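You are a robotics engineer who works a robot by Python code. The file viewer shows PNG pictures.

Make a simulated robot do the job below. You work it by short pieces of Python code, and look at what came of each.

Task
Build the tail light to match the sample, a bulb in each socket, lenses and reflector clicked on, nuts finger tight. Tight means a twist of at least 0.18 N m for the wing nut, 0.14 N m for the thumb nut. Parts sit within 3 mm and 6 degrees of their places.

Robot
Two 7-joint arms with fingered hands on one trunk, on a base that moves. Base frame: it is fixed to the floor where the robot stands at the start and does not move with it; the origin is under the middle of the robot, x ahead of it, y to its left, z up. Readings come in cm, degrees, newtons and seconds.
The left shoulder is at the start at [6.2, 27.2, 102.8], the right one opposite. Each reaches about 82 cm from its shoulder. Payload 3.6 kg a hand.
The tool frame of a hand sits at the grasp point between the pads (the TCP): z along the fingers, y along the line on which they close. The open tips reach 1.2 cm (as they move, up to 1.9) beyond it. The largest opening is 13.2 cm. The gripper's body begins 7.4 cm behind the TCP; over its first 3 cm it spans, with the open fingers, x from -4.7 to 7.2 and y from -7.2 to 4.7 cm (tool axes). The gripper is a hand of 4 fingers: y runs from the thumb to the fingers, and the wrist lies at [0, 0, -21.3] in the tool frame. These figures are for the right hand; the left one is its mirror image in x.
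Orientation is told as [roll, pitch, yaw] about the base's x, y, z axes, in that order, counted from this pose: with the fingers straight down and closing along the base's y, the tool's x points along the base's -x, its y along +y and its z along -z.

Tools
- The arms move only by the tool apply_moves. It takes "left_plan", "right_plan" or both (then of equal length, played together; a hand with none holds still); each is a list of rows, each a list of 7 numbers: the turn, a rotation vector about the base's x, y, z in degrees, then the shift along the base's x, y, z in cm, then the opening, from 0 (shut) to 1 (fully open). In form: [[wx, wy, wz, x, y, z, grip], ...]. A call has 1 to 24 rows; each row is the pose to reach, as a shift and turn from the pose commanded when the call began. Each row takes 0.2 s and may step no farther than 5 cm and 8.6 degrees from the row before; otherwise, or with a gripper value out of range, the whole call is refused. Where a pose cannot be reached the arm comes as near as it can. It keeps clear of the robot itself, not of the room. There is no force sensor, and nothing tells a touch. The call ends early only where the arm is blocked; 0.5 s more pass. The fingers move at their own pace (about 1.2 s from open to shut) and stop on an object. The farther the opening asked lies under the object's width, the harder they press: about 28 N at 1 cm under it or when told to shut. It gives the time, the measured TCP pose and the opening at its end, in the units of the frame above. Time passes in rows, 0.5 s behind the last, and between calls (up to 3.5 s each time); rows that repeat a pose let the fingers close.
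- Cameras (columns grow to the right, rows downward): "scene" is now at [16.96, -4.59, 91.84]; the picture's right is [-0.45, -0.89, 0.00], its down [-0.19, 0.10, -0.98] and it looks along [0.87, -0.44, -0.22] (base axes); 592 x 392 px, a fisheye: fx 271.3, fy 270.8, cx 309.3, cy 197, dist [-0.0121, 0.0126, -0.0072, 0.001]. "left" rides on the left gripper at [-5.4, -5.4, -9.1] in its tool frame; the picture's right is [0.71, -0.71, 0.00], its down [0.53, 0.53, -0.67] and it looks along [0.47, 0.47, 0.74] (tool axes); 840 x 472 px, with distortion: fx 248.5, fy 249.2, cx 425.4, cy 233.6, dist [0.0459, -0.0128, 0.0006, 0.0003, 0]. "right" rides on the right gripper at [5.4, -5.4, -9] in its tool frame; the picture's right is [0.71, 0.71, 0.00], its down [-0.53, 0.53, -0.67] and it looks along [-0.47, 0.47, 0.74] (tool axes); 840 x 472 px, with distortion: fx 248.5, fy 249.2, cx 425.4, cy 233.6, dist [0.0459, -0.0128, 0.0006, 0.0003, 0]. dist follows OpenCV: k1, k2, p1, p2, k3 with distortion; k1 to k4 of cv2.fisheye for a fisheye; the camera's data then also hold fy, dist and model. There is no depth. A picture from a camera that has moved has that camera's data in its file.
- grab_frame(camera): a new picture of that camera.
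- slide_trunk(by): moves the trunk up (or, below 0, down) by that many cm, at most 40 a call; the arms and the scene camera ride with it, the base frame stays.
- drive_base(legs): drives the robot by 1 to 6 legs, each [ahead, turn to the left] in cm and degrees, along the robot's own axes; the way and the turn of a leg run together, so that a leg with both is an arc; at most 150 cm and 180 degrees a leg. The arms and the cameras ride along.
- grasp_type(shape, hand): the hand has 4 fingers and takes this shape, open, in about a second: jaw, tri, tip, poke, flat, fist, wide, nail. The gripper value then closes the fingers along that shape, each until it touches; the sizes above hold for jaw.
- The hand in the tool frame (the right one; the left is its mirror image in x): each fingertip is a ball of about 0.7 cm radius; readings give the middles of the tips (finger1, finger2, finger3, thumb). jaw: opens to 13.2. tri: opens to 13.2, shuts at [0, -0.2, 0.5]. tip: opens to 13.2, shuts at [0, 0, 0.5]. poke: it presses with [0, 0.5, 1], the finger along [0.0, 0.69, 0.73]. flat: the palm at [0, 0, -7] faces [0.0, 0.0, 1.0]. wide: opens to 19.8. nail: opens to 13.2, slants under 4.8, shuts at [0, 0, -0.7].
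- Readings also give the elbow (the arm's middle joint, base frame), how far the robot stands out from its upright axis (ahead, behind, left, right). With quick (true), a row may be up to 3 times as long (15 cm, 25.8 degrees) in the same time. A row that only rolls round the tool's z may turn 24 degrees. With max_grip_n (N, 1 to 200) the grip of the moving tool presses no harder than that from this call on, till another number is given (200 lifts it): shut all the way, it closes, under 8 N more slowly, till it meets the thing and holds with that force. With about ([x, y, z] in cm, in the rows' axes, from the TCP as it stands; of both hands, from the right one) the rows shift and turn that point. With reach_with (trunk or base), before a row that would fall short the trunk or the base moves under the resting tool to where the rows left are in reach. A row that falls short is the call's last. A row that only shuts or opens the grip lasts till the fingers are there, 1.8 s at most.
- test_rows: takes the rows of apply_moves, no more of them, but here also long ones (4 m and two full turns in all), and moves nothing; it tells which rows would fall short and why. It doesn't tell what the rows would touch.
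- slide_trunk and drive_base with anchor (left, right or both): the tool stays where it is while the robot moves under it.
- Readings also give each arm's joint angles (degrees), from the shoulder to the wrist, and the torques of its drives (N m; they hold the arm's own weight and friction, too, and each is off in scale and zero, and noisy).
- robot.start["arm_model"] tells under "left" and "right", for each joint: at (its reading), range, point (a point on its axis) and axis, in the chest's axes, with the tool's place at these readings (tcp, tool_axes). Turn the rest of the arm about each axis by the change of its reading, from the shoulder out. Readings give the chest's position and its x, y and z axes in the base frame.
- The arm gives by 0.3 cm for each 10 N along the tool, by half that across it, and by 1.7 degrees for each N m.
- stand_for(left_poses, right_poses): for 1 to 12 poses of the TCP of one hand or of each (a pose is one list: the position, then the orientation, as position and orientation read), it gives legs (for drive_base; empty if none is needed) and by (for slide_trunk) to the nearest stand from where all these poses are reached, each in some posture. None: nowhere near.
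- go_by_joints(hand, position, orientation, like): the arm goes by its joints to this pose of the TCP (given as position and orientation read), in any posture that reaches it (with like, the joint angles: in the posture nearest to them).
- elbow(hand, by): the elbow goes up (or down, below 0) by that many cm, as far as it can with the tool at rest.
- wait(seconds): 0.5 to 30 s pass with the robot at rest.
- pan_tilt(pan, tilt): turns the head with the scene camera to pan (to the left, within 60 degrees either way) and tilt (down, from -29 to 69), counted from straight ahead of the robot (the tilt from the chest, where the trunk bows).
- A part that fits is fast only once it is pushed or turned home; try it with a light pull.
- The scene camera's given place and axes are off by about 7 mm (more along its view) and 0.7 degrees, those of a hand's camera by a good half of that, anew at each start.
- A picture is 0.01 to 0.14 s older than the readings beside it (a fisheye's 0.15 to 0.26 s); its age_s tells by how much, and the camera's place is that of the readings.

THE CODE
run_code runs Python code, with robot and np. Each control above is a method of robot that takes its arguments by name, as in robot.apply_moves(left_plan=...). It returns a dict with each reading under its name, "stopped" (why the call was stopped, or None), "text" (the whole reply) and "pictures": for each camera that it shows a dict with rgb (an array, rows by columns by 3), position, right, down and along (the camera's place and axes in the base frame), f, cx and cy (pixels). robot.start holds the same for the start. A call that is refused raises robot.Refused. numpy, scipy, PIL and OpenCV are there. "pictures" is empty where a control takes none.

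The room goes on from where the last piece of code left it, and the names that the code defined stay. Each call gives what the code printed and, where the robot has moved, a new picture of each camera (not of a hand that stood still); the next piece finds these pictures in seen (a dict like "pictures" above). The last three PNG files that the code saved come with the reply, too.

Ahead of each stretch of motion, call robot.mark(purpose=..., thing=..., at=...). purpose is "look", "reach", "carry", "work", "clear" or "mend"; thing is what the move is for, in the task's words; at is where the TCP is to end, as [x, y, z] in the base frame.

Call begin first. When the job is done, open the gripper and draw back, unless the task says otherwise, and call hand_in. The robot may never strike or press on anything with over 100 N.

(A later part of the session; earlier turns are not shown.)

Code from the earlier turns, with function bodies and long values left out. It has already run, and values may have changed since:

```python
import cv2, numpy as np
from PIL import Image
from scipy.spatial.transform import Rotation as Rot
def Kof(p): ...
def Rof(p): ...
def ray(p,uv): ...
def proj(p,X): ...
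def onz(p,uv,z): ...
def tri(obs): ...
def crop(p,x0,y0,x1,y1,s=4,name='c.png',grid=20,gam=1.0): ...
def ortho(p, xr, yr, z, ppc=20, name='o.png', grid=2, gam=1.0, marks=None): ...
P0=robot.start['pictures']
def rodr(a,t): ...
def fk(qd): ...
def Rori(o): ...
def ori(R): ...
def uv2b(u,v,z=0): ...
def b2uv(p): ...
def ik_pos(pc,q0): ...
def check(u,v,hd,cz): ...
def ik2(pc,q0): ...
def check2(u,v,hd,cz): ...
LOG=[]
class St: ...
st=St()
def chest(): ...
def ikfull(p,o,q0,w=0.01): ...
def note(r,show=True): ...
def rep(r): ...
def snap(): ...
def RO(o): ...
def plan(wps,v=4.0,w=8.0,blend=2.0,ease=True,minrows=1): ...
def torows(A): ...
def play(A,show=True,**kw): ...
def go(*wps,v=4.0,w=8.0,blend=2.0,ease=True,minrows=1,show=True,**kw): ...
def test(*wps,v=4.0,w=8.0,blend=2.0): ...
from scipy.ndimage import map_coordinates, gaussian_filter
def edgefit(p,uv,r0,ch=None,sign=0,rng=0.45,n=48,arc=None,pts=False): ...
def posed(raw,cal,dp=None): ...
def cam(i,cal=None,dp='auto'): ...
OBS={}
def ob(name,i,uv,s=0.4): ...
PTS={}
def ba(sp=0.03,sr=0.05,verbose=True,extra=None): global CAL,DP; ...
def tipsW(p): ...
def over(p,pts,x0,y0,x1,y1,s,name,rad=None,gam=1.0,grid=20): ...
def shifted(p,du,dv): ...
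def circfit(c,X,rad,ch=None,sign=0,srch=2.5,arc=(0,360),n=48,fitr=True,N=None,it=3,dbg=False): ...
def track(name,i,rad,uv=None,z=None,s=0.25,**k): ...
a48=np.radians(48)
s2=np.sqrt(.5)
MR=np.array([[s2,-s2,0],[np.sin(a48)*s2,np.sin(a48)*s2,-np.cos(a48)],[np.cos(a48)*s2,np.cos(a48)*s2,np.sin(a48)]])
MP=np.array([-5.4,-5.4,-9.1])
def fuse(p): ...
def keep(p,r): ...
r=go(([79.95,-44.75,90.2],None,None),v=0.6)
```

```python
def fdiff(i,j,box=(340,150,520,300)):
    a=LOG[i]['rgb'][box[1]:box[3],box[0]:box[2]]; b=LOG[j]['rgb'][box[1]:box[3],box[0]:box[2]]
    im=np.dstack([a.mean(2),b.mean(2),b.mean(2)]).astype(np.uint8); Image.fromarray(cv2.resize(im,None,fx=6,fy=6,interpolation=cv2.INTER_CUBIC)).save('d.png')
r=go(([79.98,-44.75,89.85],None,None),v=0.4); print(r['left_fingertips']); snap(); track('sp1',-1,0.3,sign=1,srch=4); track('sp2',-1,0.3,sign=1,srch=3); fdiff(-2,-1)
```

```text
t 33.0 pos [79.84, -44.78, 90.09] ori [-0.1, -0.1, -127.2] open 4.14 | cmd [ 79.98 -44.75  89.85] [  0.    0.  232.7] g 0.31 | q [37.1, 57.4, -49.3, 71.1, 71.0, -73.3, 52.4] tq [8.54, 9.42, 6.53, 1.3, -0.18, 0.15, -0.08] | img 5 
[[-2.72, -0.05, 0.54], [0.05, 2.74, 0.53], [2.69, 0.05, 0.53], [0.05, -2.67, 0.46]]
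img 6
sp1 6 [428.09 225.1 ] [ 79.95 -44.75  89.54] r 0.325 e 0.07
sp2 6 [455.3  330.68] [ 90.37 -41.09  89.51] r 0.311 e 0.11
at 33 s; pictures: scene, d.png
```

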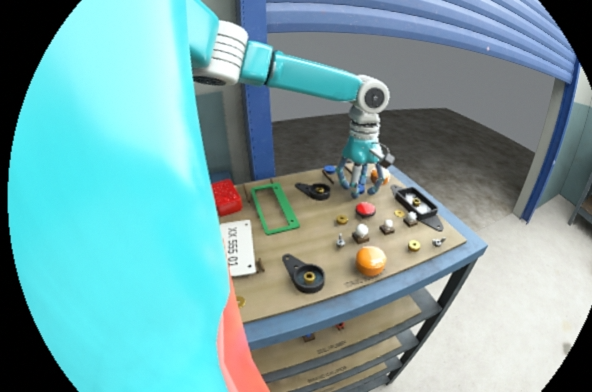

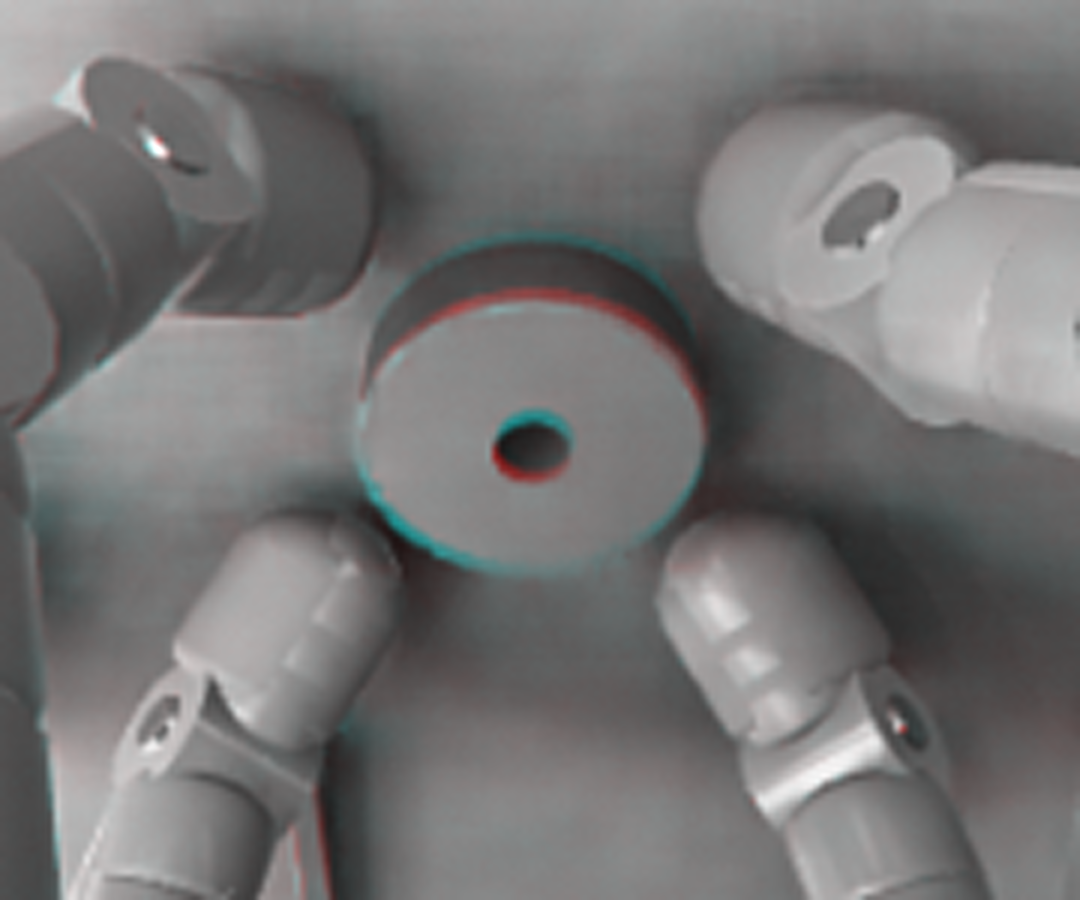

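```python
ZB=88.84
def grip(g,n=None,p=None):
    kw={} if n is None else {'max_grip_n':n}
    a=np.r_[st.p if p is None else p,st.o,g]; r=play([a],**kw); print(r['left_fingertips']); return r
r=go(([79.97,-44.75,90.08],None,0.27),show=False)
grip(0,10); snap(); track('tmp',-1,0.3,uv=(428.5,224),z=89.6,sign=1,srch=4)
robot.mark(purpose='carry',thing='spacer',at=[91,4,96])
r=go(([79.97,-44.75,94],None,None),v=1.2); print(r['left_fingertips']); snap()
crop(LOG[-1],330,130,530,300,6,'a.png')
```

```text
t 34.2 pos [79.88, -44.74, 90.11] ori [-0.2, 0.0, -127.2] open 3.48 | cmd [ 79.97 -44.75  90.08] [  0.    0.  232.7] g 0.0 | q [37.1, 57.6, -49.3, 71.3, 71.0, -73.4, 52.5] tq [9.7, 10.3, 7.68, 2.36, 0.04, 0.03, -0.01] | img 6 
[[-1.94, 0.08, 0.29], [-0.01, 1.86, 0.36], [1.89, 0.06, 0.24], [-0.04, -2.03, 0.29]]
img 7
tmp 7 [429.26 223.57] [ 79.82 -44.68  89.6 ] r 0.329 e 0.05
t 35.7 pos [79.95, -44.9, 94.02] ori [-0.2, 0.0, -127.2] open 3.52 | cmd [ 79.97 -44.75  94.  ] [  0.    0.  232.7] g 0.0 | q [38.3, 61.2, -47.5, 76.8, 72.7, -77.7, 54.8] tq [9.59, 9.89, 8.04, 1.91, 0.04, 0.08, -0.07] | img 7 
[[-1.94, 0.08, 0.29], [-0.06, 1.8, 0.26], [1.89, 0.06, 0.24], [-0.04, -2.03, 0.29]]
img 8
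at 36 s; pictures: scene, left, a.png
```

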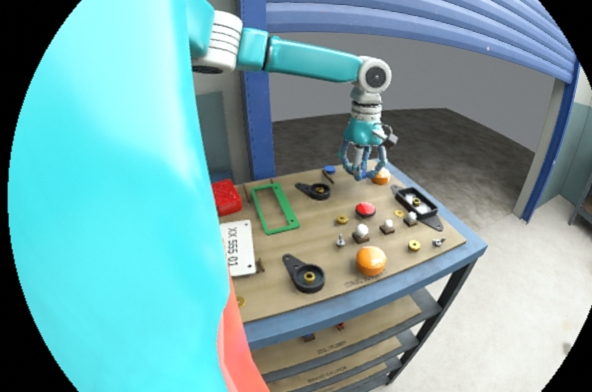

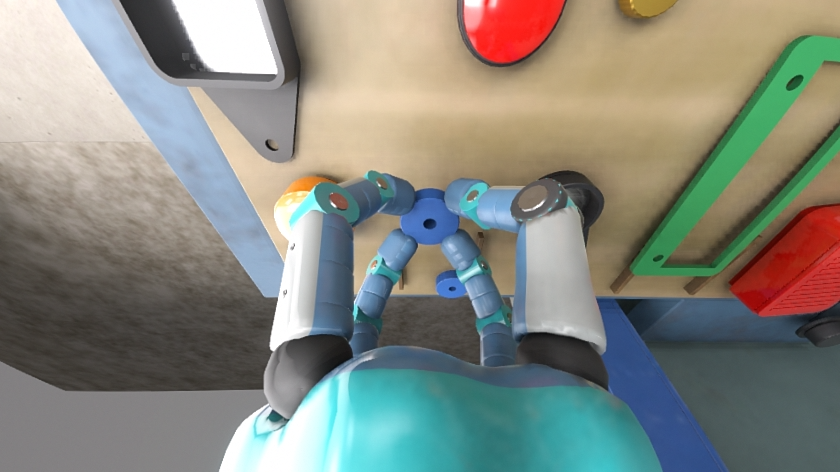

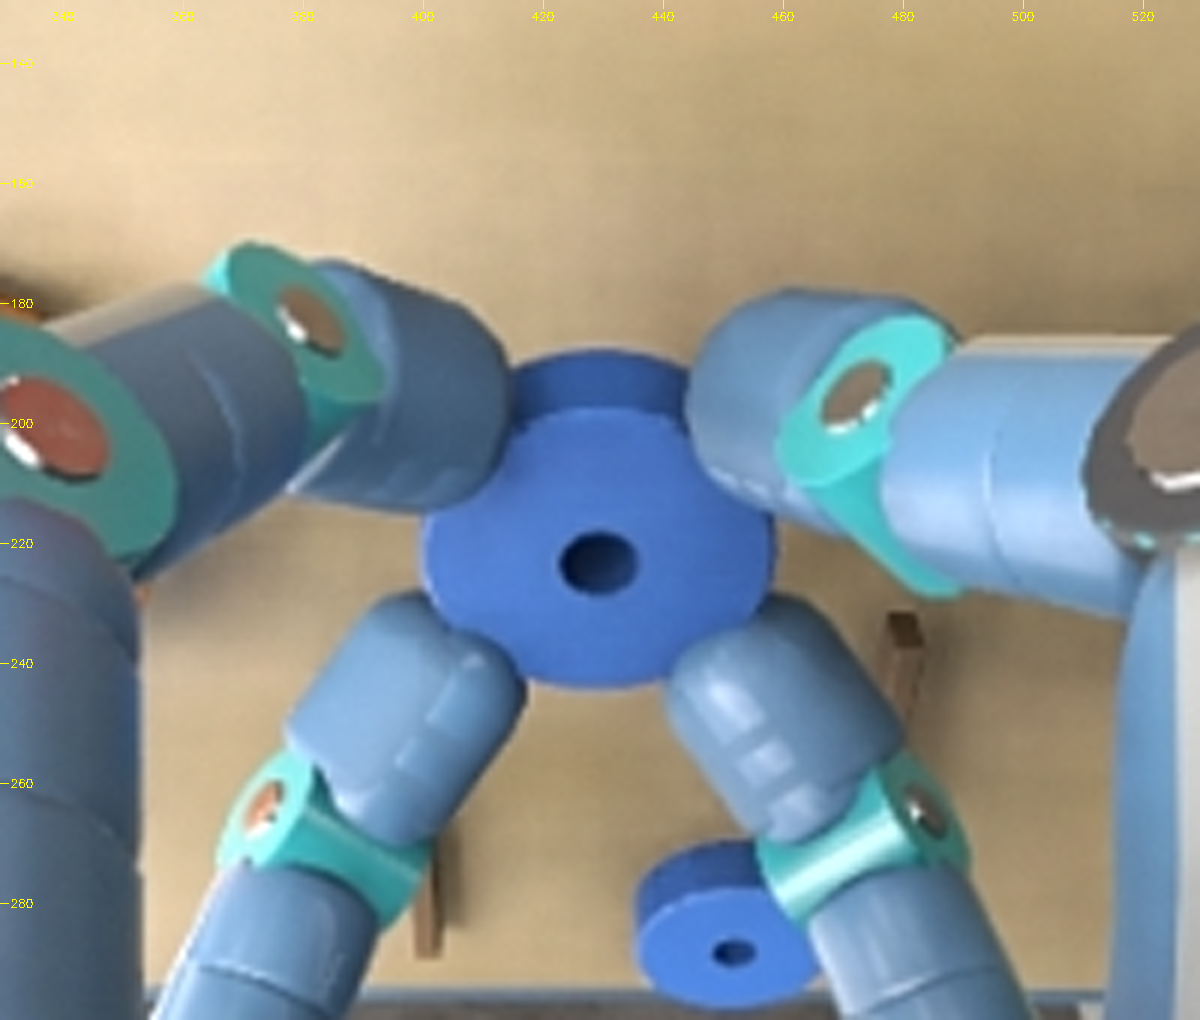

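```python
OBS.pop('tmp'); PTS.pop('tmp')
c=cam(5); X,r_,e=circfit(c,PTS['sp1'],1.4,ch=[-1,0,1]); print('top',X,r_,e)
def height_below(c,X,rad,hs,ch=None,sign=0,half=50):
    d=c['position']-X; a0=np.degrees(np.arctan2(d[1],d[0])); A=np.radians(np.linspace(a0-half,a0+half,30)); im=c['rgb'].astype(float); im=im.mean(2) if ch is None else im@np.array(ch,float)
    v=[]
    for h in hs:
        u=proj(c,X+np.c_[rad*np.cos(A),rad*np.sin(A),-h+0*A]); v.append(map_coordinates(im,[u[:,1],u[:,0]],order=3,prefilter=False).mean())
    g=np.gradient(v); g=np.abs(g) if sign==0 else g*sign; return hs[np.argmax(g)]
for i in (4,5,6):
    c=cam(i); X,r_,e=circfit(c,PTS['sp1'],1.4,ch=[-1,0,1],arc=[(-90,90)]+[(90,110),(260,270)]); X0=onz(c,OBS['sp1'][i][0],PTS['sp1'][2])[0]
    X,r_,e=circfit(c,X0,1.4,arc=(130,240),sign=-1,fitr=True); print(X0,X,r_,height_below(c,X,r_,np.arange(.5,1.3,.01),ch=[1,0,-1],sign=1))
test(([80,-40,99],),([82,-2,101],))
```

```text
top [ 79.94 -44.76  89.54] 1.476980161372963 0.11870732949919757
[ 80.01 -44.73  89.54] [ 79.86 -44.76  89.54] 1.3798916327612587 0.8500000000000003
[ 79.98 -44.75  89.54] [ 79.9  -44.77  89.54] 1.4509033420438349 0.8400000000000003
[ 79.95 -44.75  89.54] [ 79.88 -44.76  89.54] 1.462167936912637 0.8500000000000003
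13 every row is in reach
left fingertips at the last pose, as now bent (base frame): [[80.8, -3.5, 100.7], [83.4, -3.1, 100.7], [83.2, -0.5, 100.7], [80.4, -0.8, 100.7]]
at 36 s; pictures: scene
```

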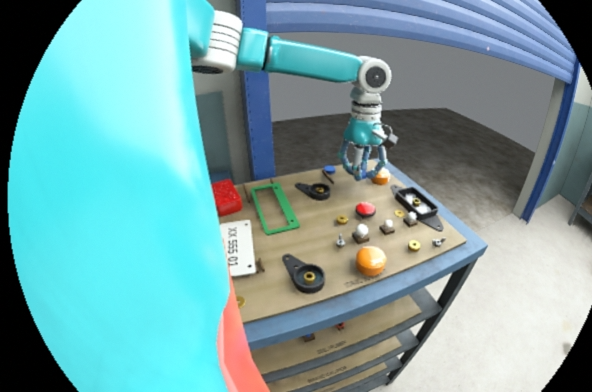

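```python
ZC={'sp1':(89.72,0.05)}
def ex(P,cal): return np.array([(P[k][2]-z)/s for k,(z,s) in ZC.items() if k in P])
ba(0.04,0.07,verbose=['sp1','sp2','hoF','frF','frN'],extra=ex)
r=go(([80,-39,99.5],),([83,11,100],),v=4.5,blend=5); snap()
crop(LOG[-1],0,0,420,400,3,'a.png',gam=0.7); crop(LOG[-1],420,0,840,400,3,'b.png',gam=0.7)
```

```text
CAL [-0.15 -0.11 -0.39 -0.27 -0.03  0.01] sd [0.12 0.12 0.15 0.23 0.31 0.33] cost 8.2
sp1       [ 80.02 -44.74  89.72] uv [ 73.3  -55.05] sd [0.1  0.08 0.05] [(0, 0.2), (1, 0.1), (3, 0.1), (4, 0.1), (5, 0.0), (6, 0.1)]
sp2       [ 90.39 -41.09  89.71] uv [ 84.07 -52.83] sd [0.13 0.11 0.1 ] [(0, 0.1), (1, 0.1), (3, 0.2), (4, 0.1), (5, 0.1), (6, 0.1)]
hoF       [ 79.09 -54.01  89.05] uv [ 71.14 -64.12] sd [0.17 0.16 0.2 ] [(1, 0.0), (3, 0.1), (4, 0.1)]
frF       [ 83.9  -26.46  89.98] uv [ 79.6  -37.47] sd [0.12 0.1  0.14] [(0, 0.0), (1, 0.1), (3, 0.1), (4, 0.0)]
frN       [ 72.43 -27.91  89.19] uv [ 68.04 -37.36] sd [0.11 0.42 0.36] [(1, 0.0), (3, 0.0)]
t 38.9 pos [83.02, 11.01, 99.97] ori [-0.2, -0.1, -127.2] open 3.49 | cmd [ 83.  11. 100.] [  0.    0.  232.7] g 0.0 | q [49.5, 134.0, -137.7, 107.9, 146.2, -18.7, -38.5] tq [-3.44, 8.69, 2.24, -1.49, -0.09, -0.08, 0.02] | img 8 
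img 9
at 39 s; pictures: scene, left, a.png, b.png
```

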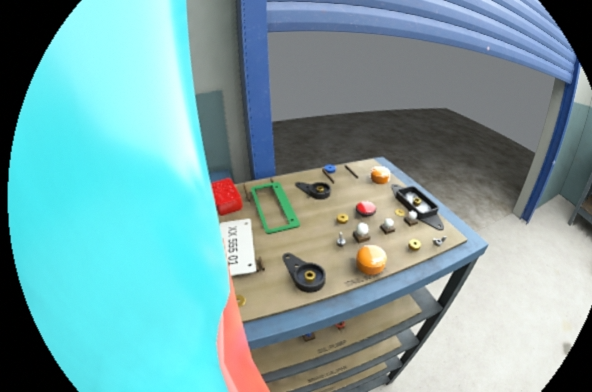

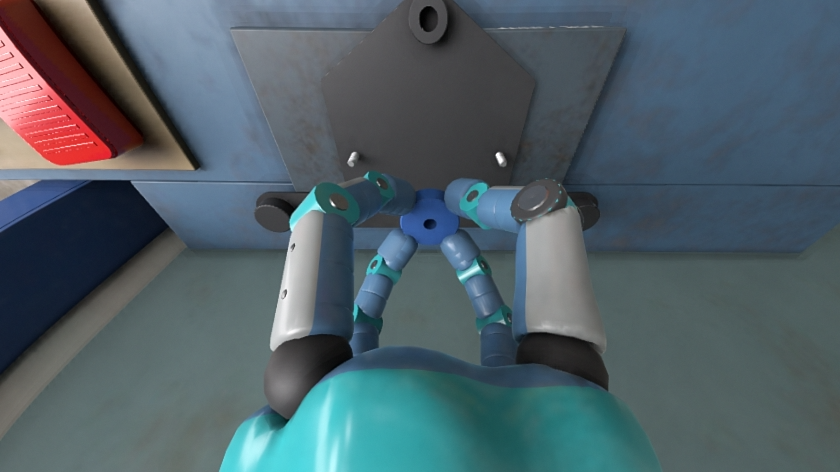

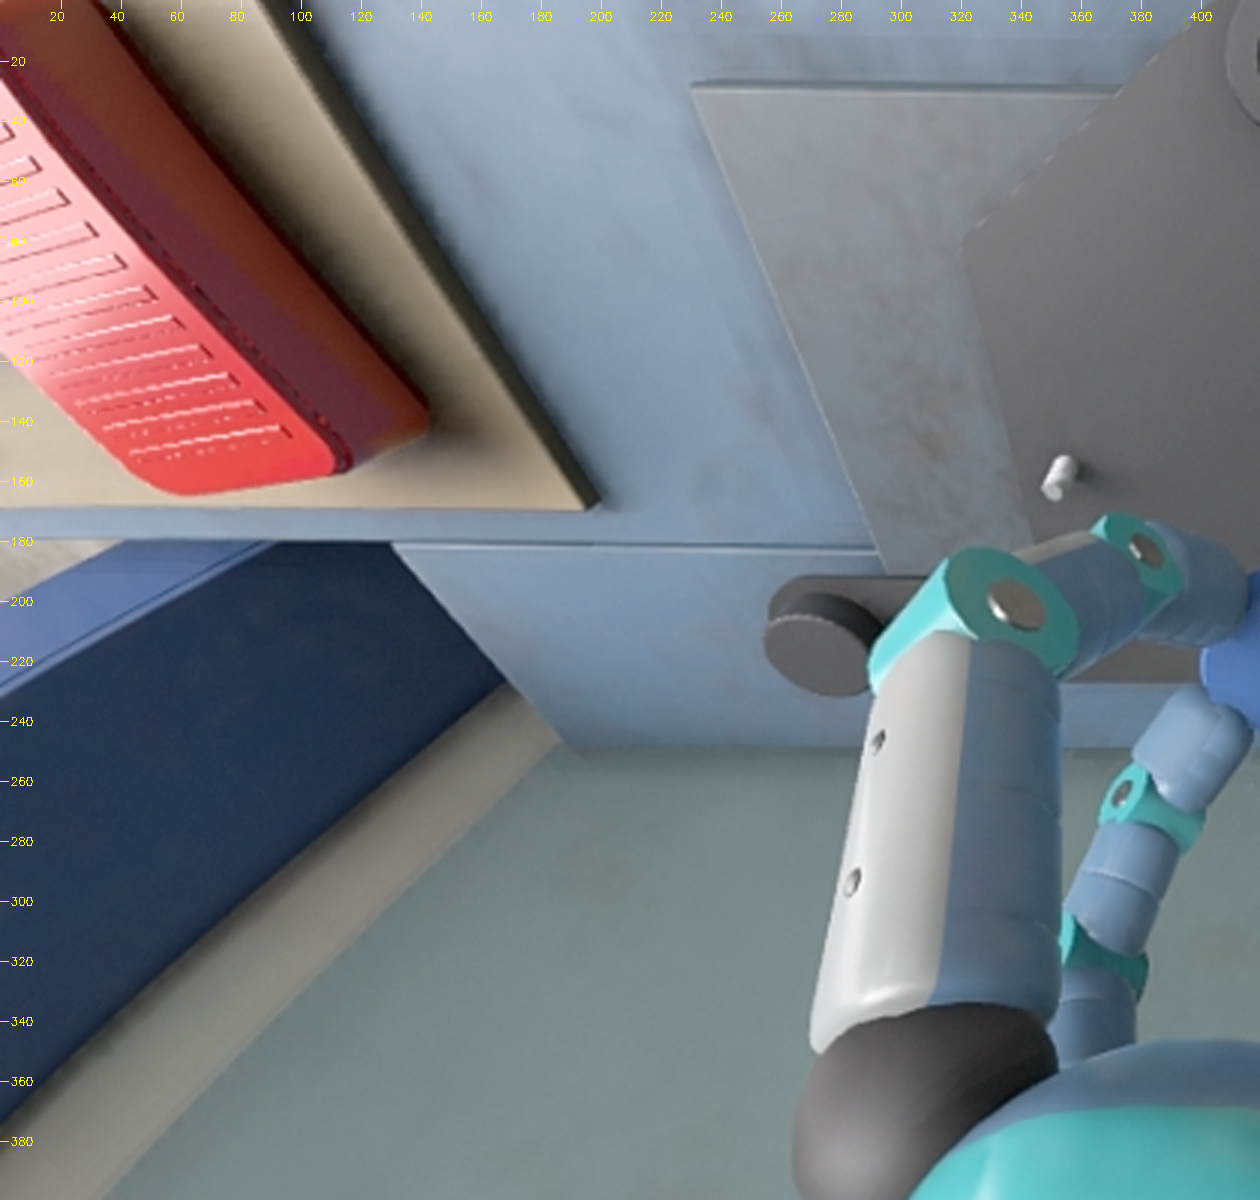

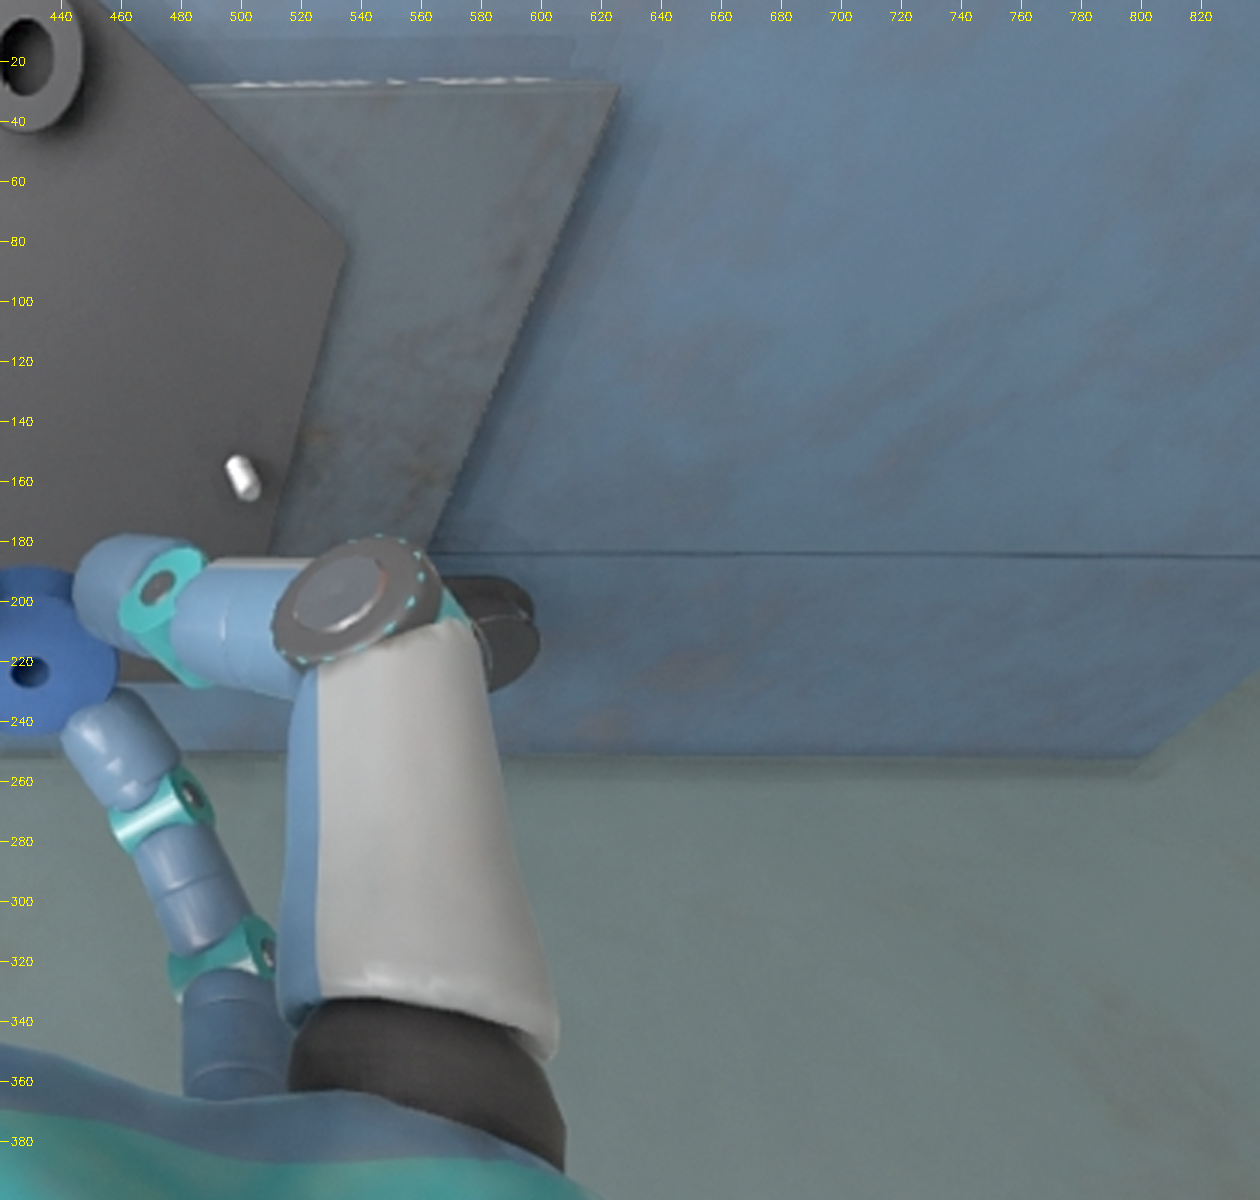

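```python
c=cam(9)
for z in (90,90.5,91):
    print(z,[b2uv(x).round(2).tolist() for x in onz(c,[(354.5,156),(498.7,155.5),(428.5,18.5),(275,217),(579,217)],z)])
print([b2uv(x).round(2).tolist() for x in onz(c,[(190,248.5),(700,251),(196,169)],88.2)])
for p in ([90,4,96],[88,20,96],[87,26,96],[75,10,93]): test((p,))
print(st.r['left_elbow'])
```

```text
90 [[84.51, -6.09, 90.0], [84.45, 5.58, 90.0], [76.24, -0.19, 90.0], [90.75, -14.88, 90.0], [90.71, 14.52, 90.0]]
90.5 [[84.29, -5.94, 90.5], [84.23, 5.42, 90.5], [76.23, -0.2, 90.5], [90.36, -14.5, 90.5], [90.32, 14.14, 90.5]]
91 [[84.06, -5.79, 91.0], [84.01, 5.27, 91.0], [76.21, -0.2, 91.0], [89.98, -14.13, 91.0], [89.94, 13.75, 91.0]]
[[96.79, -27.65, 88.2], [97.1, 31.71, 88.2], [86.73, -21.01, 88.2]]
4 every row is in reach
left fingertips at the last pose, as now bent (base frame): [[88.8, 2.5, 95.7], [91.4, 2.9, 95.7], [91.2, 5.5, 95.7], [88.4, 5.2, 95.7]]
4 left hand would fall short: row 2, 3, 4 (row 2: joint 3, 5 at its end (1 is at the shoulder); short by 2.5 cm and 0.0 degrees; another posture of the arm reaches the last pose; with reach_with the robot looks for a place from which the rows are in reach)
left fingertips at the last pose, as now bent (base frame): [[86.8, 18.5, 95.7], [89.4, 18.9, 95.7], [89.2, 21.5, 95.7], [86.4, 21.2, 95.7]]
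6 left hand would fall short: row 2, 3, 4, 5, 6 (row 2: joint 3, 5 at its end (1 is at the shoulder); short by 1.6 cm and 0.0 degrees; another posture of the arm reaches the last pose; with reach_with the robot looks for a place from which the rows are in reach)
left fingertips at the last pose, as now bent (base frame): [[85.8, 24.5, 95.7], [88.4, 24.9, 95.7], [88.2, 27.5, 95.7], [85.4, 27.2, 95.7]]
4 left hand would fall short: row 3, 4 (row 3: joint 3, 5 at its end (1 is at the shoulder); short by 3.6 cm and 0.0 degrees; another posture of the arm reaches the last pose; with reach_with the robot looks for a place from which the rows are in reach)
left fingertips at the last pose, as now bent (base frame): [[73.8, 8.5, 92.7], [76.4, 8.9, 92.7], [76.2, 11.5, 92.7], [73.4, 11.2, 92.7]]
[71.56, 9.17, 147.87]
at 39 s; pictures: scene
```

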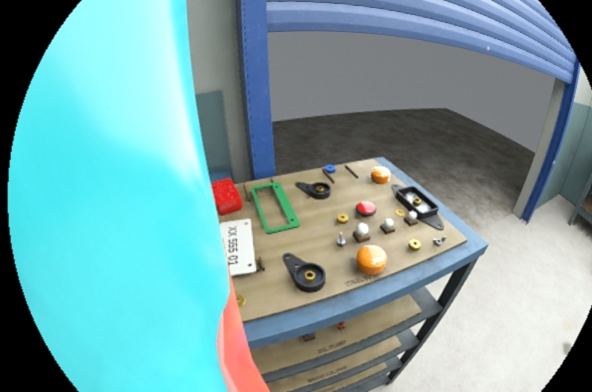

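```python
def UV(u,v,z): return uv2b(u,v,z)
robot.mark(purpose='carry',thing='spacer',at=UV(90.1,-8.3,97.5).round(1).tolist())
r=go((UV(89.8,-1.5,100),),v=3); snap()
r=go((UV(90.1,-8.3,97.7),),v=3); snap()
crop(LOG[-2],220,60,640,260,3,'a.png',gam=0.7); crop(LOG[-1],290,80,710,260,3,'b.png',gam=0.7)
```

```text
t 40.2 pos [89.25, 10.51, 99.96] ori [0.0, 0.0, -127.4] open 3.49 | cmd [ 89.19  10.55 100.  ] [  0.    0.  232.7] g 0.0 | q [57.2, 129.2, -139.9, 94.3, 149.9, -27.7, -40.1] tq [-2.72, 7.84, 2.67, -1.94, -0.1, 0.12, -0.03] | img 9 
img 10
t 41.5 pos [90.27, 3.89, 97.73] ori [0.1, 0.0, -127.4] open 3.46 | cmd [90.4   3.85 97.7 ] [  0.    0.  232.7] g 0.0 | q [50.7, 121.3, -129.8, 96.5, 144.4, -23.9, -25.8] tq [-0.51, 10.3, 2.07, -1.71, 0.1, 0.06, -0.08] | img 10 
img 11
at 41 s; pictures: scene, left, a.png, b.png
```

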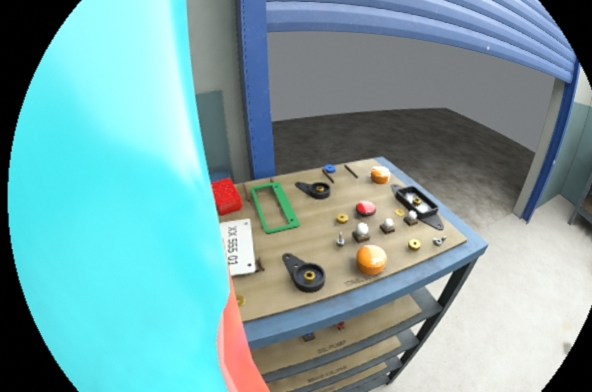

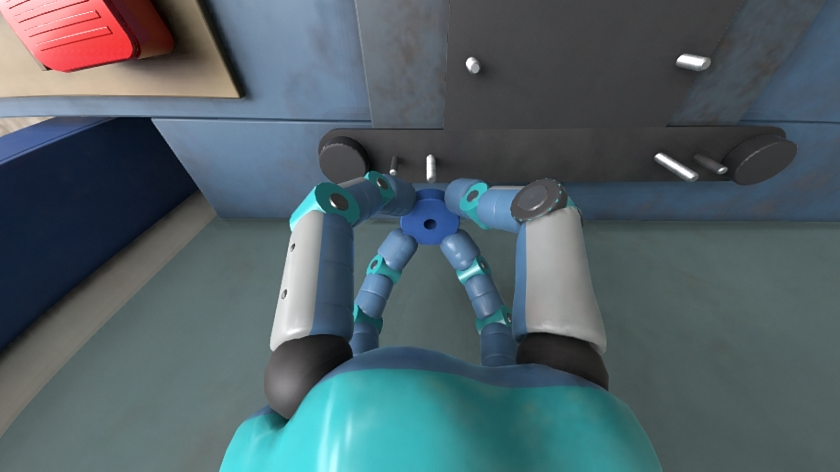

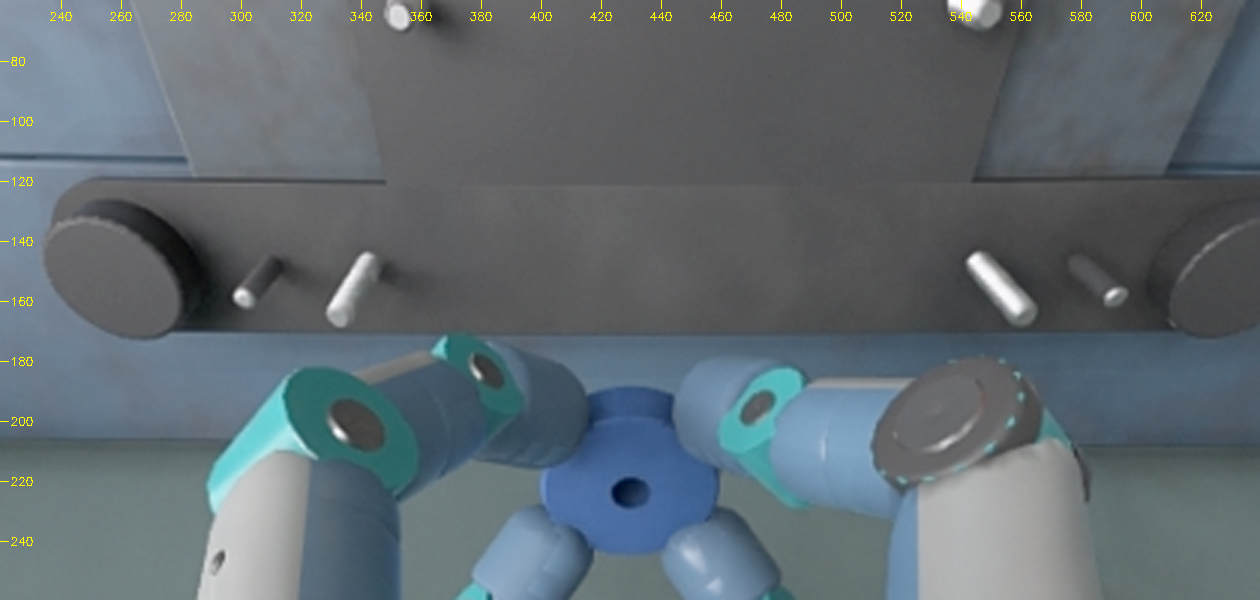

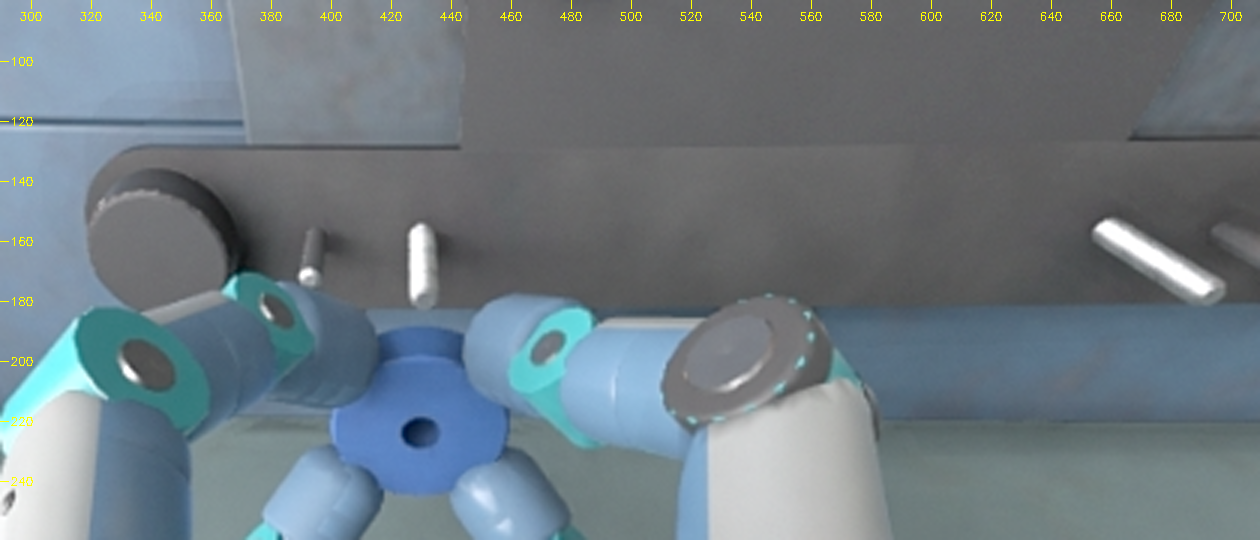

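```python
def patches(items,s=10,h=22,name='a.png',cols=3,gam=1.0,draw=None):
    T_=[]
    for it in items:
        i,uv=it[:2]; x0=int(round(uv[0]))-h; y0=int(round(uv[1]))-h
        im=cv2.copyMakeBorder(LOG[i]['rgb'],h*2,h*2,h*2,h*2,0)[y0+2*h:y0+4*h,x0+2*h:x0+4*h]
        if gam!=1: im=(255*(im/255.)**gam).astype(np.uint8)
        im=cv2.resize(np.ascontiguousarray(im),None,fx=s,fy=s,interpolation=cv2.INTER_CUBIC)
        gs=5 if s>=8 else 10
        for x in range((x0//gs+1)*gs,x0+2*h,gs):
            X=int((x-x0+.5)*s); cv2.line(im,(X,0),(X,6),(255,255,0),1)
            if x%(2*gs)==0: cv2.putText(im,str(x),(X-12,18),0,0.38,(255,255,0),1)
        for y in range((y0//gs+1)*gs,y0+2*h,gs):
            Y=int((y-y0+.5)*s); cv2.line(im,(0,Y),(6,Y),(255,255,0),1)
            if y%(2*gs)==0: cv2.putText(im,str(y),(8,Y+4),0,0.38,(255,255,0),1)
        cv2.putText(im,'#%d'%(i%len(LOG)),(im.shape[1]-45,im.shape[0]-8),0,0.45,(0,255,255),1)
        if len(it)>2:
            for w in proj(cam(i),it[2]):
                if abs(w[0])<3000: cv2.circle(im,(int(round((w[0]-x0+.5)*s)),int(round((w[1]-y0+.5)*s))),1,(255,0,255),-1)
        im[-1]=255; im[:,-1]=255; T_.append(im)
    while len(T_)%cols: T_.append(np.zeros_like(T_[0]))
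    Image.fromarray(np.vstack([np.hstack(T_[k:k+cols]) for k in range(0,len(T_),cols)])).save(name)
patches([(10,(337,156)),(11,(431,168)),(10,(553,156)),(11,(676,166)),(10,(305,154)),(11,(394,165))],name='a.png',h=24,s=9)
patches([(9,(353,159)),(10,(353,63)),(11,(472,65)),(9,(501,159)),(10,(545,62)),(11,(693,62))],name='b.png',h=24,s=9)
```

```text
at 41 s; pictures: a.png, b.png
```

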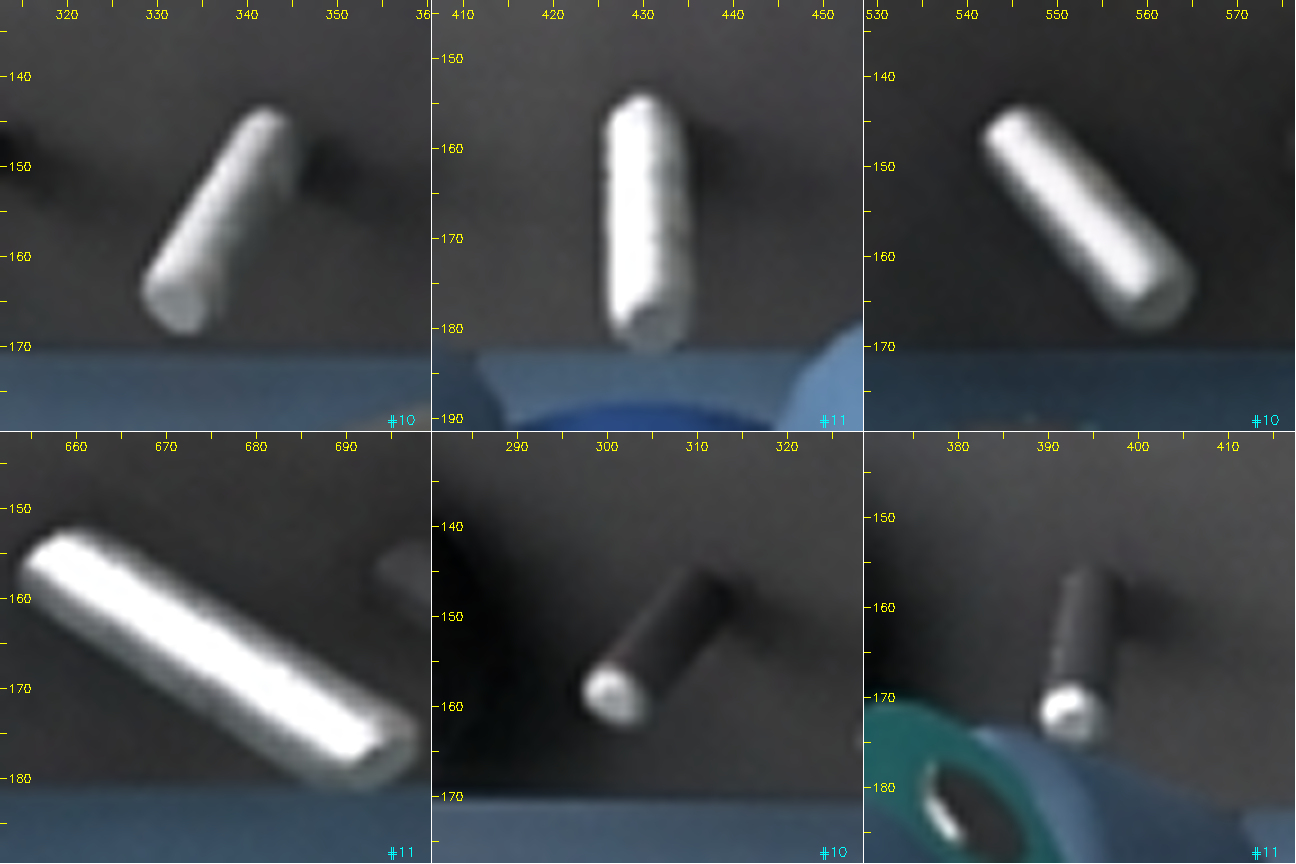

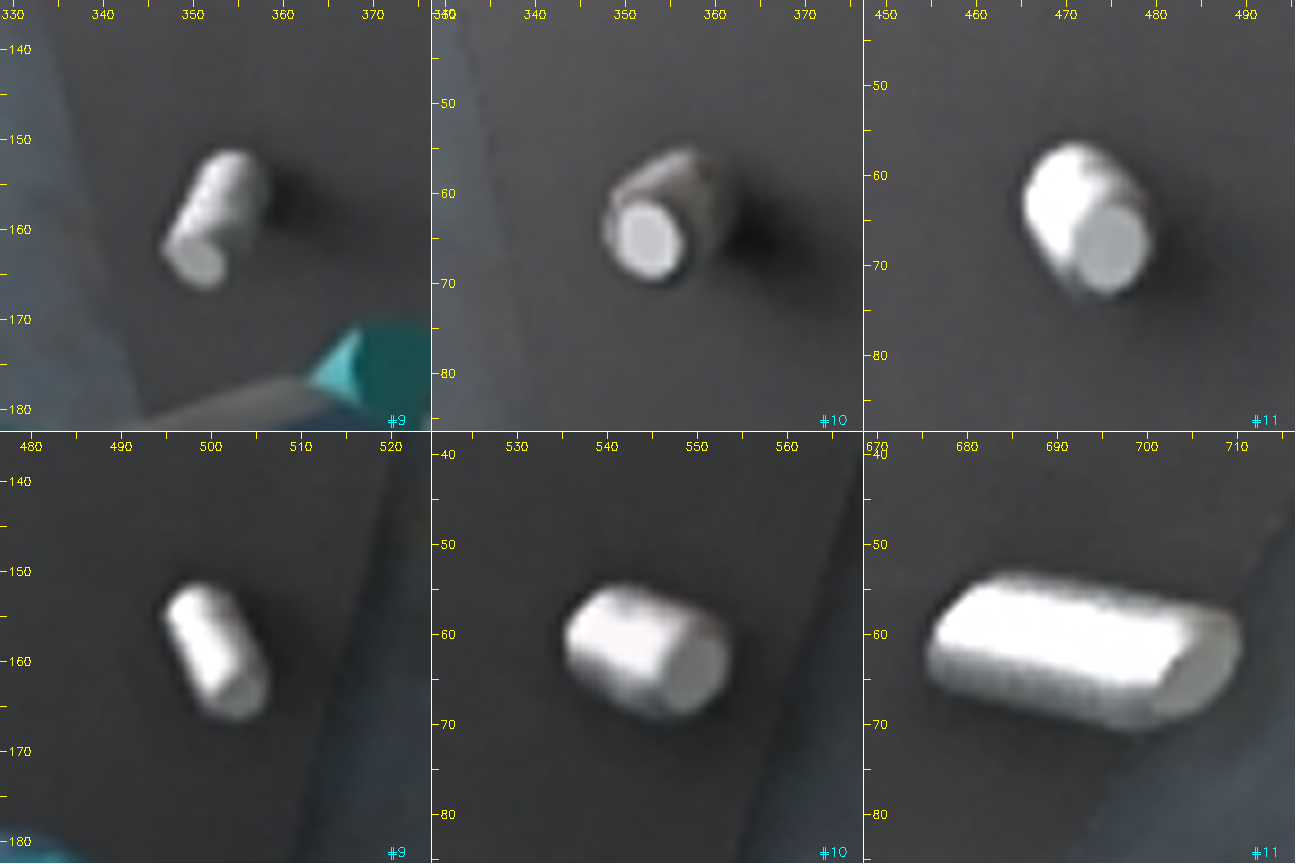

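```python
for k,L in {'LR':[(10,(332.5,165.6)),(11,(430.7,179.8))],'LRf':[(10,(342.2,147.5)),(11,(430.3,158.2))],'LL':[(10,(560.7,164.6)),(11,(693.5,177.7))],'LLf':[(10,(546,147.3)),(11,(659.5,156.7))],
 'pinR':[(10,(300.6,159.2)),(11,(392.5,172.3))],'SR':[(9,(350.6,163.6)),(10,(352.6,65.2)),(11,(475,68))],'SL':[(9,(503.3,164)),(10,(549.6,64)),(11,(705.3,64.3))],
 'SRf':[(9,(354.6,155.2)),(11,(470.8,62.3))],'SLf':[(9,(498.8,155.4)),(10,(541,60.3)),(11,(682,59.8))]}.items():
    for i,uv in L: ob(k,i,uv,0.5 if k[-1]=='f' else 0.35)
ba(0.04,0.07,verbose=['LR','LRf','LL','LLf','pinR','SR','SL','SRf','SLf'],extra=ex)
patches([(9,(275,213)),(10,(260,150)),(11,(343,160)),(9,(580,213)),(10,(625,150)),(11,(760,160))],name='a.png',h=44,s=5,gam=0.6)
patches([(9,(428,22)),(10,(586,154)),(11,(711,164)),(9,(197,168)),(10,(150,92)),(11,(243,96))],name='b.png',h=28,s=8,gam=0.6)
```

```text
CAL [-0.17 -0.08 -0.36 -0.31 -0.16  0.14] sd [0.11 0.11 0.15 0.21 0.24 0.24] cost 9.6
LR        [90.2   4.02 93.19] uv [89.93 -8.1 ] sd [0.14 0.09 0.19] [(10, 0.0), (11, 0.0)]
LRf       [90.09  4.02 90.41] uv [89.81 -8.09] sd [0.15 0.09 0.23] [(10, 0.0), (11, 0.0)]
LL        [87.95 19.52 93.34] uv [89.77  7.56] sd [0.11 0.13 0.2 ] [(10, 0.0), (11, 0.0)]
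LLf       [87.98 19.61 90.37] uv [89.82  7.64] sd [0.11 0.15 0.23] [(10, 0.1), (11, 0.1)]
pinR      [90.48  1.57 92.36] uv [ 89.87 -10.56] sd [0.15 0.09 0.2 ] [(10, 0.0), (11, 0.0)]
SR        [84.41  5.44 91.76] uv [84.38 -5.92] sd [0.11 0.08 0.18] [(9, 0.3), (10, 0.1), (11, 0.1)]
SL        [82.84 16.78 91.76] uv [84.34  5.53] sd [0.09 0.1  0.19] [(9, 0.2), (10, 0.1), (11, 0.0)]
SRf       [84.38  5.41 90.33] uv [84.34 -5.94] sd [0.11 0.09 0.2 ] [(9, 0.2), (11, 0.1)]
SLf       [82.86 16.8  90.2 ] uv [84.36  5.55] sd [0.09 0.11 0.2 ] [(9, 0.1), (10, 0.1), (11, 0.1)]
at 41 s; pictures: a.png, b.png
```

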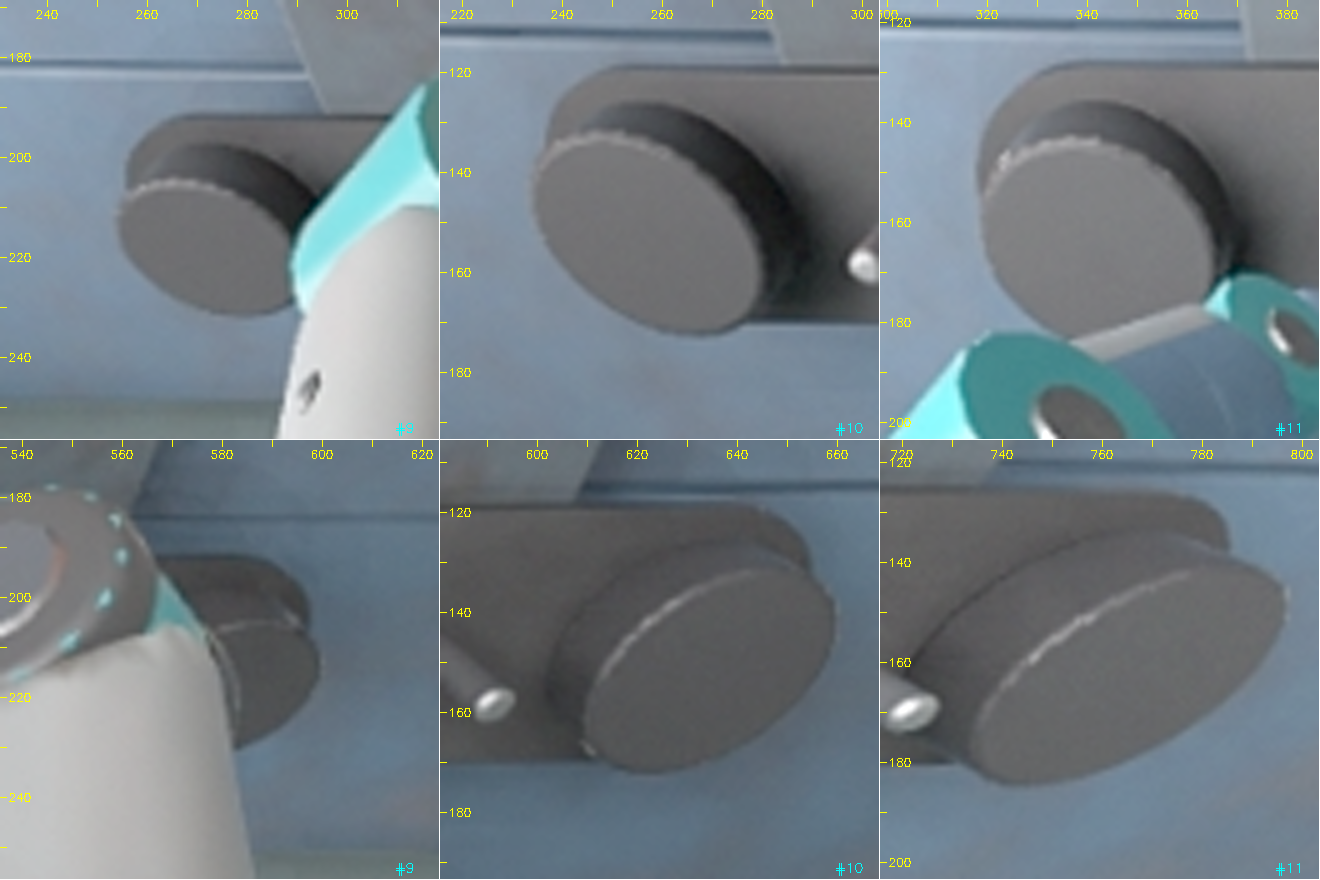

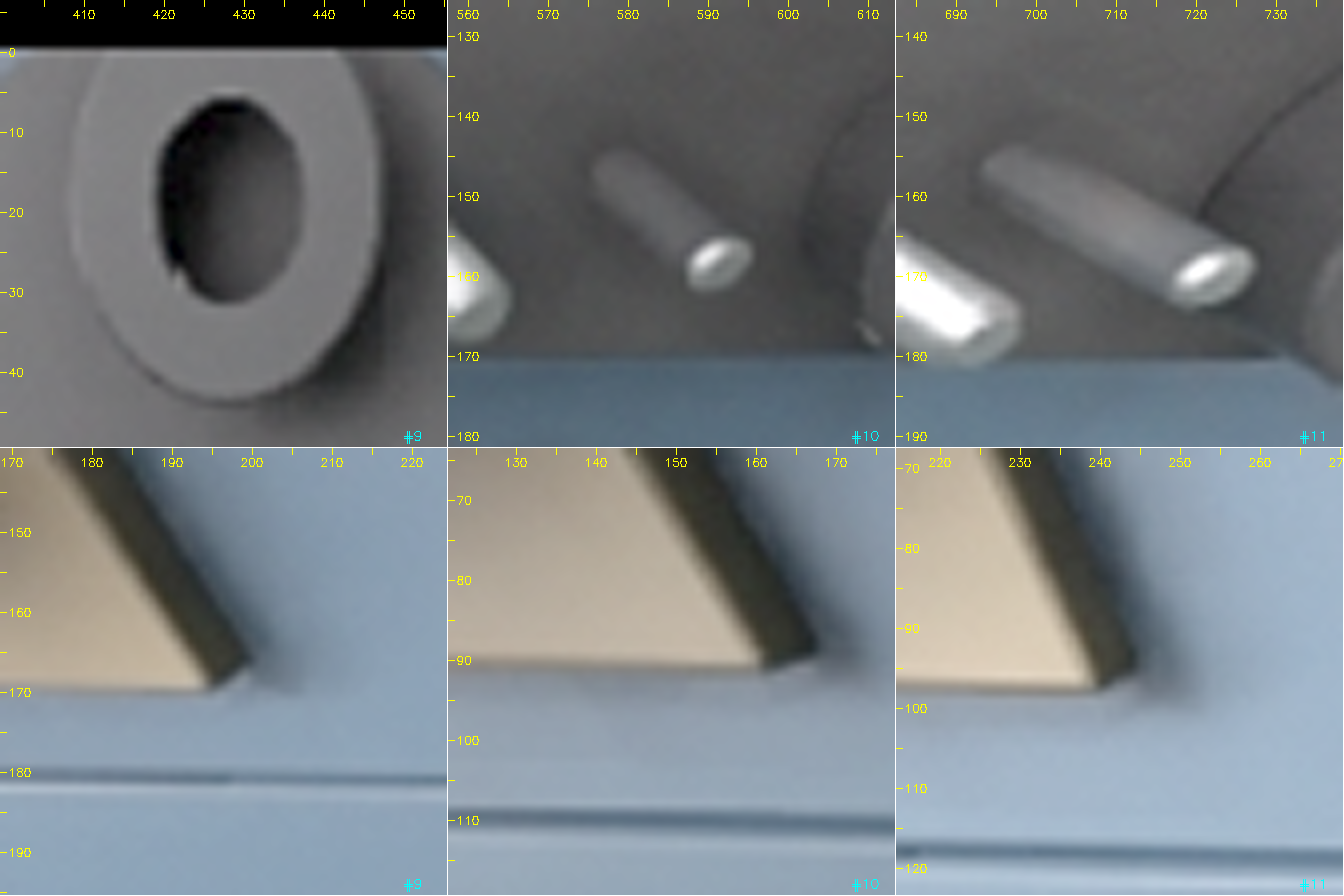

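```python
for i,uv in ((9,(194.7,169.6)),(10,(161,91.2)),(11,(239.8,97.7))): ob('bFL',i,uv,0.4)
for i,uv in ((10,(591.6,158.7)),(11,(722.6,170.3))): ob('pinL',i,uv,0.4)
track('padR',9,1.55,uv=(274.5,218),z=91.5,s=0.4); track('padR',10,1.55,uv=(257.5,152.5),z=91.5,s=0.4); track('padR',11,1.55,uv=(342.3,164.5),z=91.5,s=0.4,arc=(-30+90,360-30+0))
track('padL',10,1.55,uv=(634,152),z=91.5,s=0.4); track('padL',11,1.55,uv=(765,163),z=91.5,s=0.4)
ZC['bFL']=(88.84,0.04)
def ex(P,cal):
    o=[(P[k][2]-z)/s for k,(z,s) in ZC.items() if k in P]
    for a in('LR','LL','SR','SL'): o+=list((P[a][:2]-P[a+'f'][:2])/0.01)
    for a,b in(('LR','LL'),('SR','SL'),('LRf','LLf'),('SRf','SLf'),('LRf','SRf'),('pinR','pinL'),('padR','padL')): o.append((P[a][2]-P[b][2])/0.02)
    return np.array(o)
BP=['LR','LRf','LL','SR','SL','pinR','pinL','padR','padL','bFL']
ba(0.04,0.07,verbose=BP,extra=ex)
def toolcam(i):
    p=LOG[i]; c=cam(i,dp=None); q=dict(c); R=p['R']; q['position']=R.T@(c['position']-p['T'])
    for k in('right','down','along'): q[k]=R.T@c[k]
    return q
def tcp_of(i):
    c=cam(i); tc=toolcam(i); R=Rof(c).T@Rof(tc); return c['position']-R@tc['position'],R
tc=toolcam(11)
for zt in (0.30,0.37,0.45):
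    X=onz(tc,(429.4,223.6),zt)[0]; print(zt,circfit(tc,X,0.32,sign=1))
print(tcp_of(7)[0], onz(cam(7),(429.26,223.57),89.72))
```

```text
padR 9 [273.22 218.87] [90.92 -1.76 91.5 ] r 1.558 e 0.19
padR 10 [257.79 153.69] [90.96 -1.8  91.5 ] r 1.542 e 0.19
padR 11 [342.58 165.96] [90.95 -1.82 91.5 ] r 1.539 e 0.20
padL 10 [633.74 152.96] [87.2  25.43 91.5 ] r 1.563 e 0.18
padL 11 [764.14 164.  ] [87.2  25.42 91.5 ] r 1.564 e 0.22
CAL [-0.16 -0.08 -0.35 -0.33 -0.14  0.14] sd [0.09 0.09 0.13 0.18 0.19 0.23] cost 15.7
LR        [90.19  4.02 93.2 ] uv [89.91 -8.1 ] sd [0.1  0.09 0.11] [(10, 0.3), (11, 0.2)]
LRf       [90.18  4.02 90.24] uv [89.91 -8.1 ] sd [0.1  0.09 0.11] [(10, 0.6), (11, 0.3)]
LL        [88.01 19.66 93.19] uv [89.85  7.69] sd [0.09 0.1  0.11] [(10, 0.5), (11, 0.2)]
pinR      [90.5   1.57 92.3 ] uv [ 89.9  -10.57] sd [0.11 0.09 0.12] [(10, 0.0), (11, 0.0)]
SR        [84.41  5.44 91.74] uv [84.38 -5.92] sd [0.09 0.08 0.11] [(9, 0.3), (10, 0.3), (11, 0.2)]
SL        [82.85 16.79 91.73] uv [84.35  5.54] sd [0.08 0.09 0.11] [(9, 0.1), (10, 0.2), (11, 0.1)]
bFL       [88.52 -8.69 88.84] uv [ 86.56 -20.47] sd [0.13 0.13 0.04] [(9, 0.1), (10, 0.1), (11, 0.1)]
pinL      [87.68 22.1  92.3 ] uv [89.85 10.16] sd [0.1  0.12 0.12] [(10, 0.1), (11, 0.1)]
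padR      [91.01 -1.84 91.39] uv [ 89.95 -14.02] sd [0.12 0.1  0.12] [(9, 0.2), (10, 0.1), (11, 0.1)]
padL      [87.23 25.54 91.39] uv [89.87 13.62] sd [0.1  0.15 0.12] [(10, 0.0), (11, 0.0)]
0.3 (array([ 0.04, -0.08,  0.3 ]), np.float64(0.3258525190873145), 0.09893936323728336)
0.37 (array([ 0.08, -0.05,  0.37]), np.float64(0.32827407556324795), 0.09521731761996466)
0.45 (array([0.13, 0.  , 0.45]), np.float64(0.33051405493079045), 0.09881942361306517)
[ 79.91 -44.73  90.11] [[ 79.93 -44.66  89.72]]
at 41 s; pictures: none, as the robot has not moved
```

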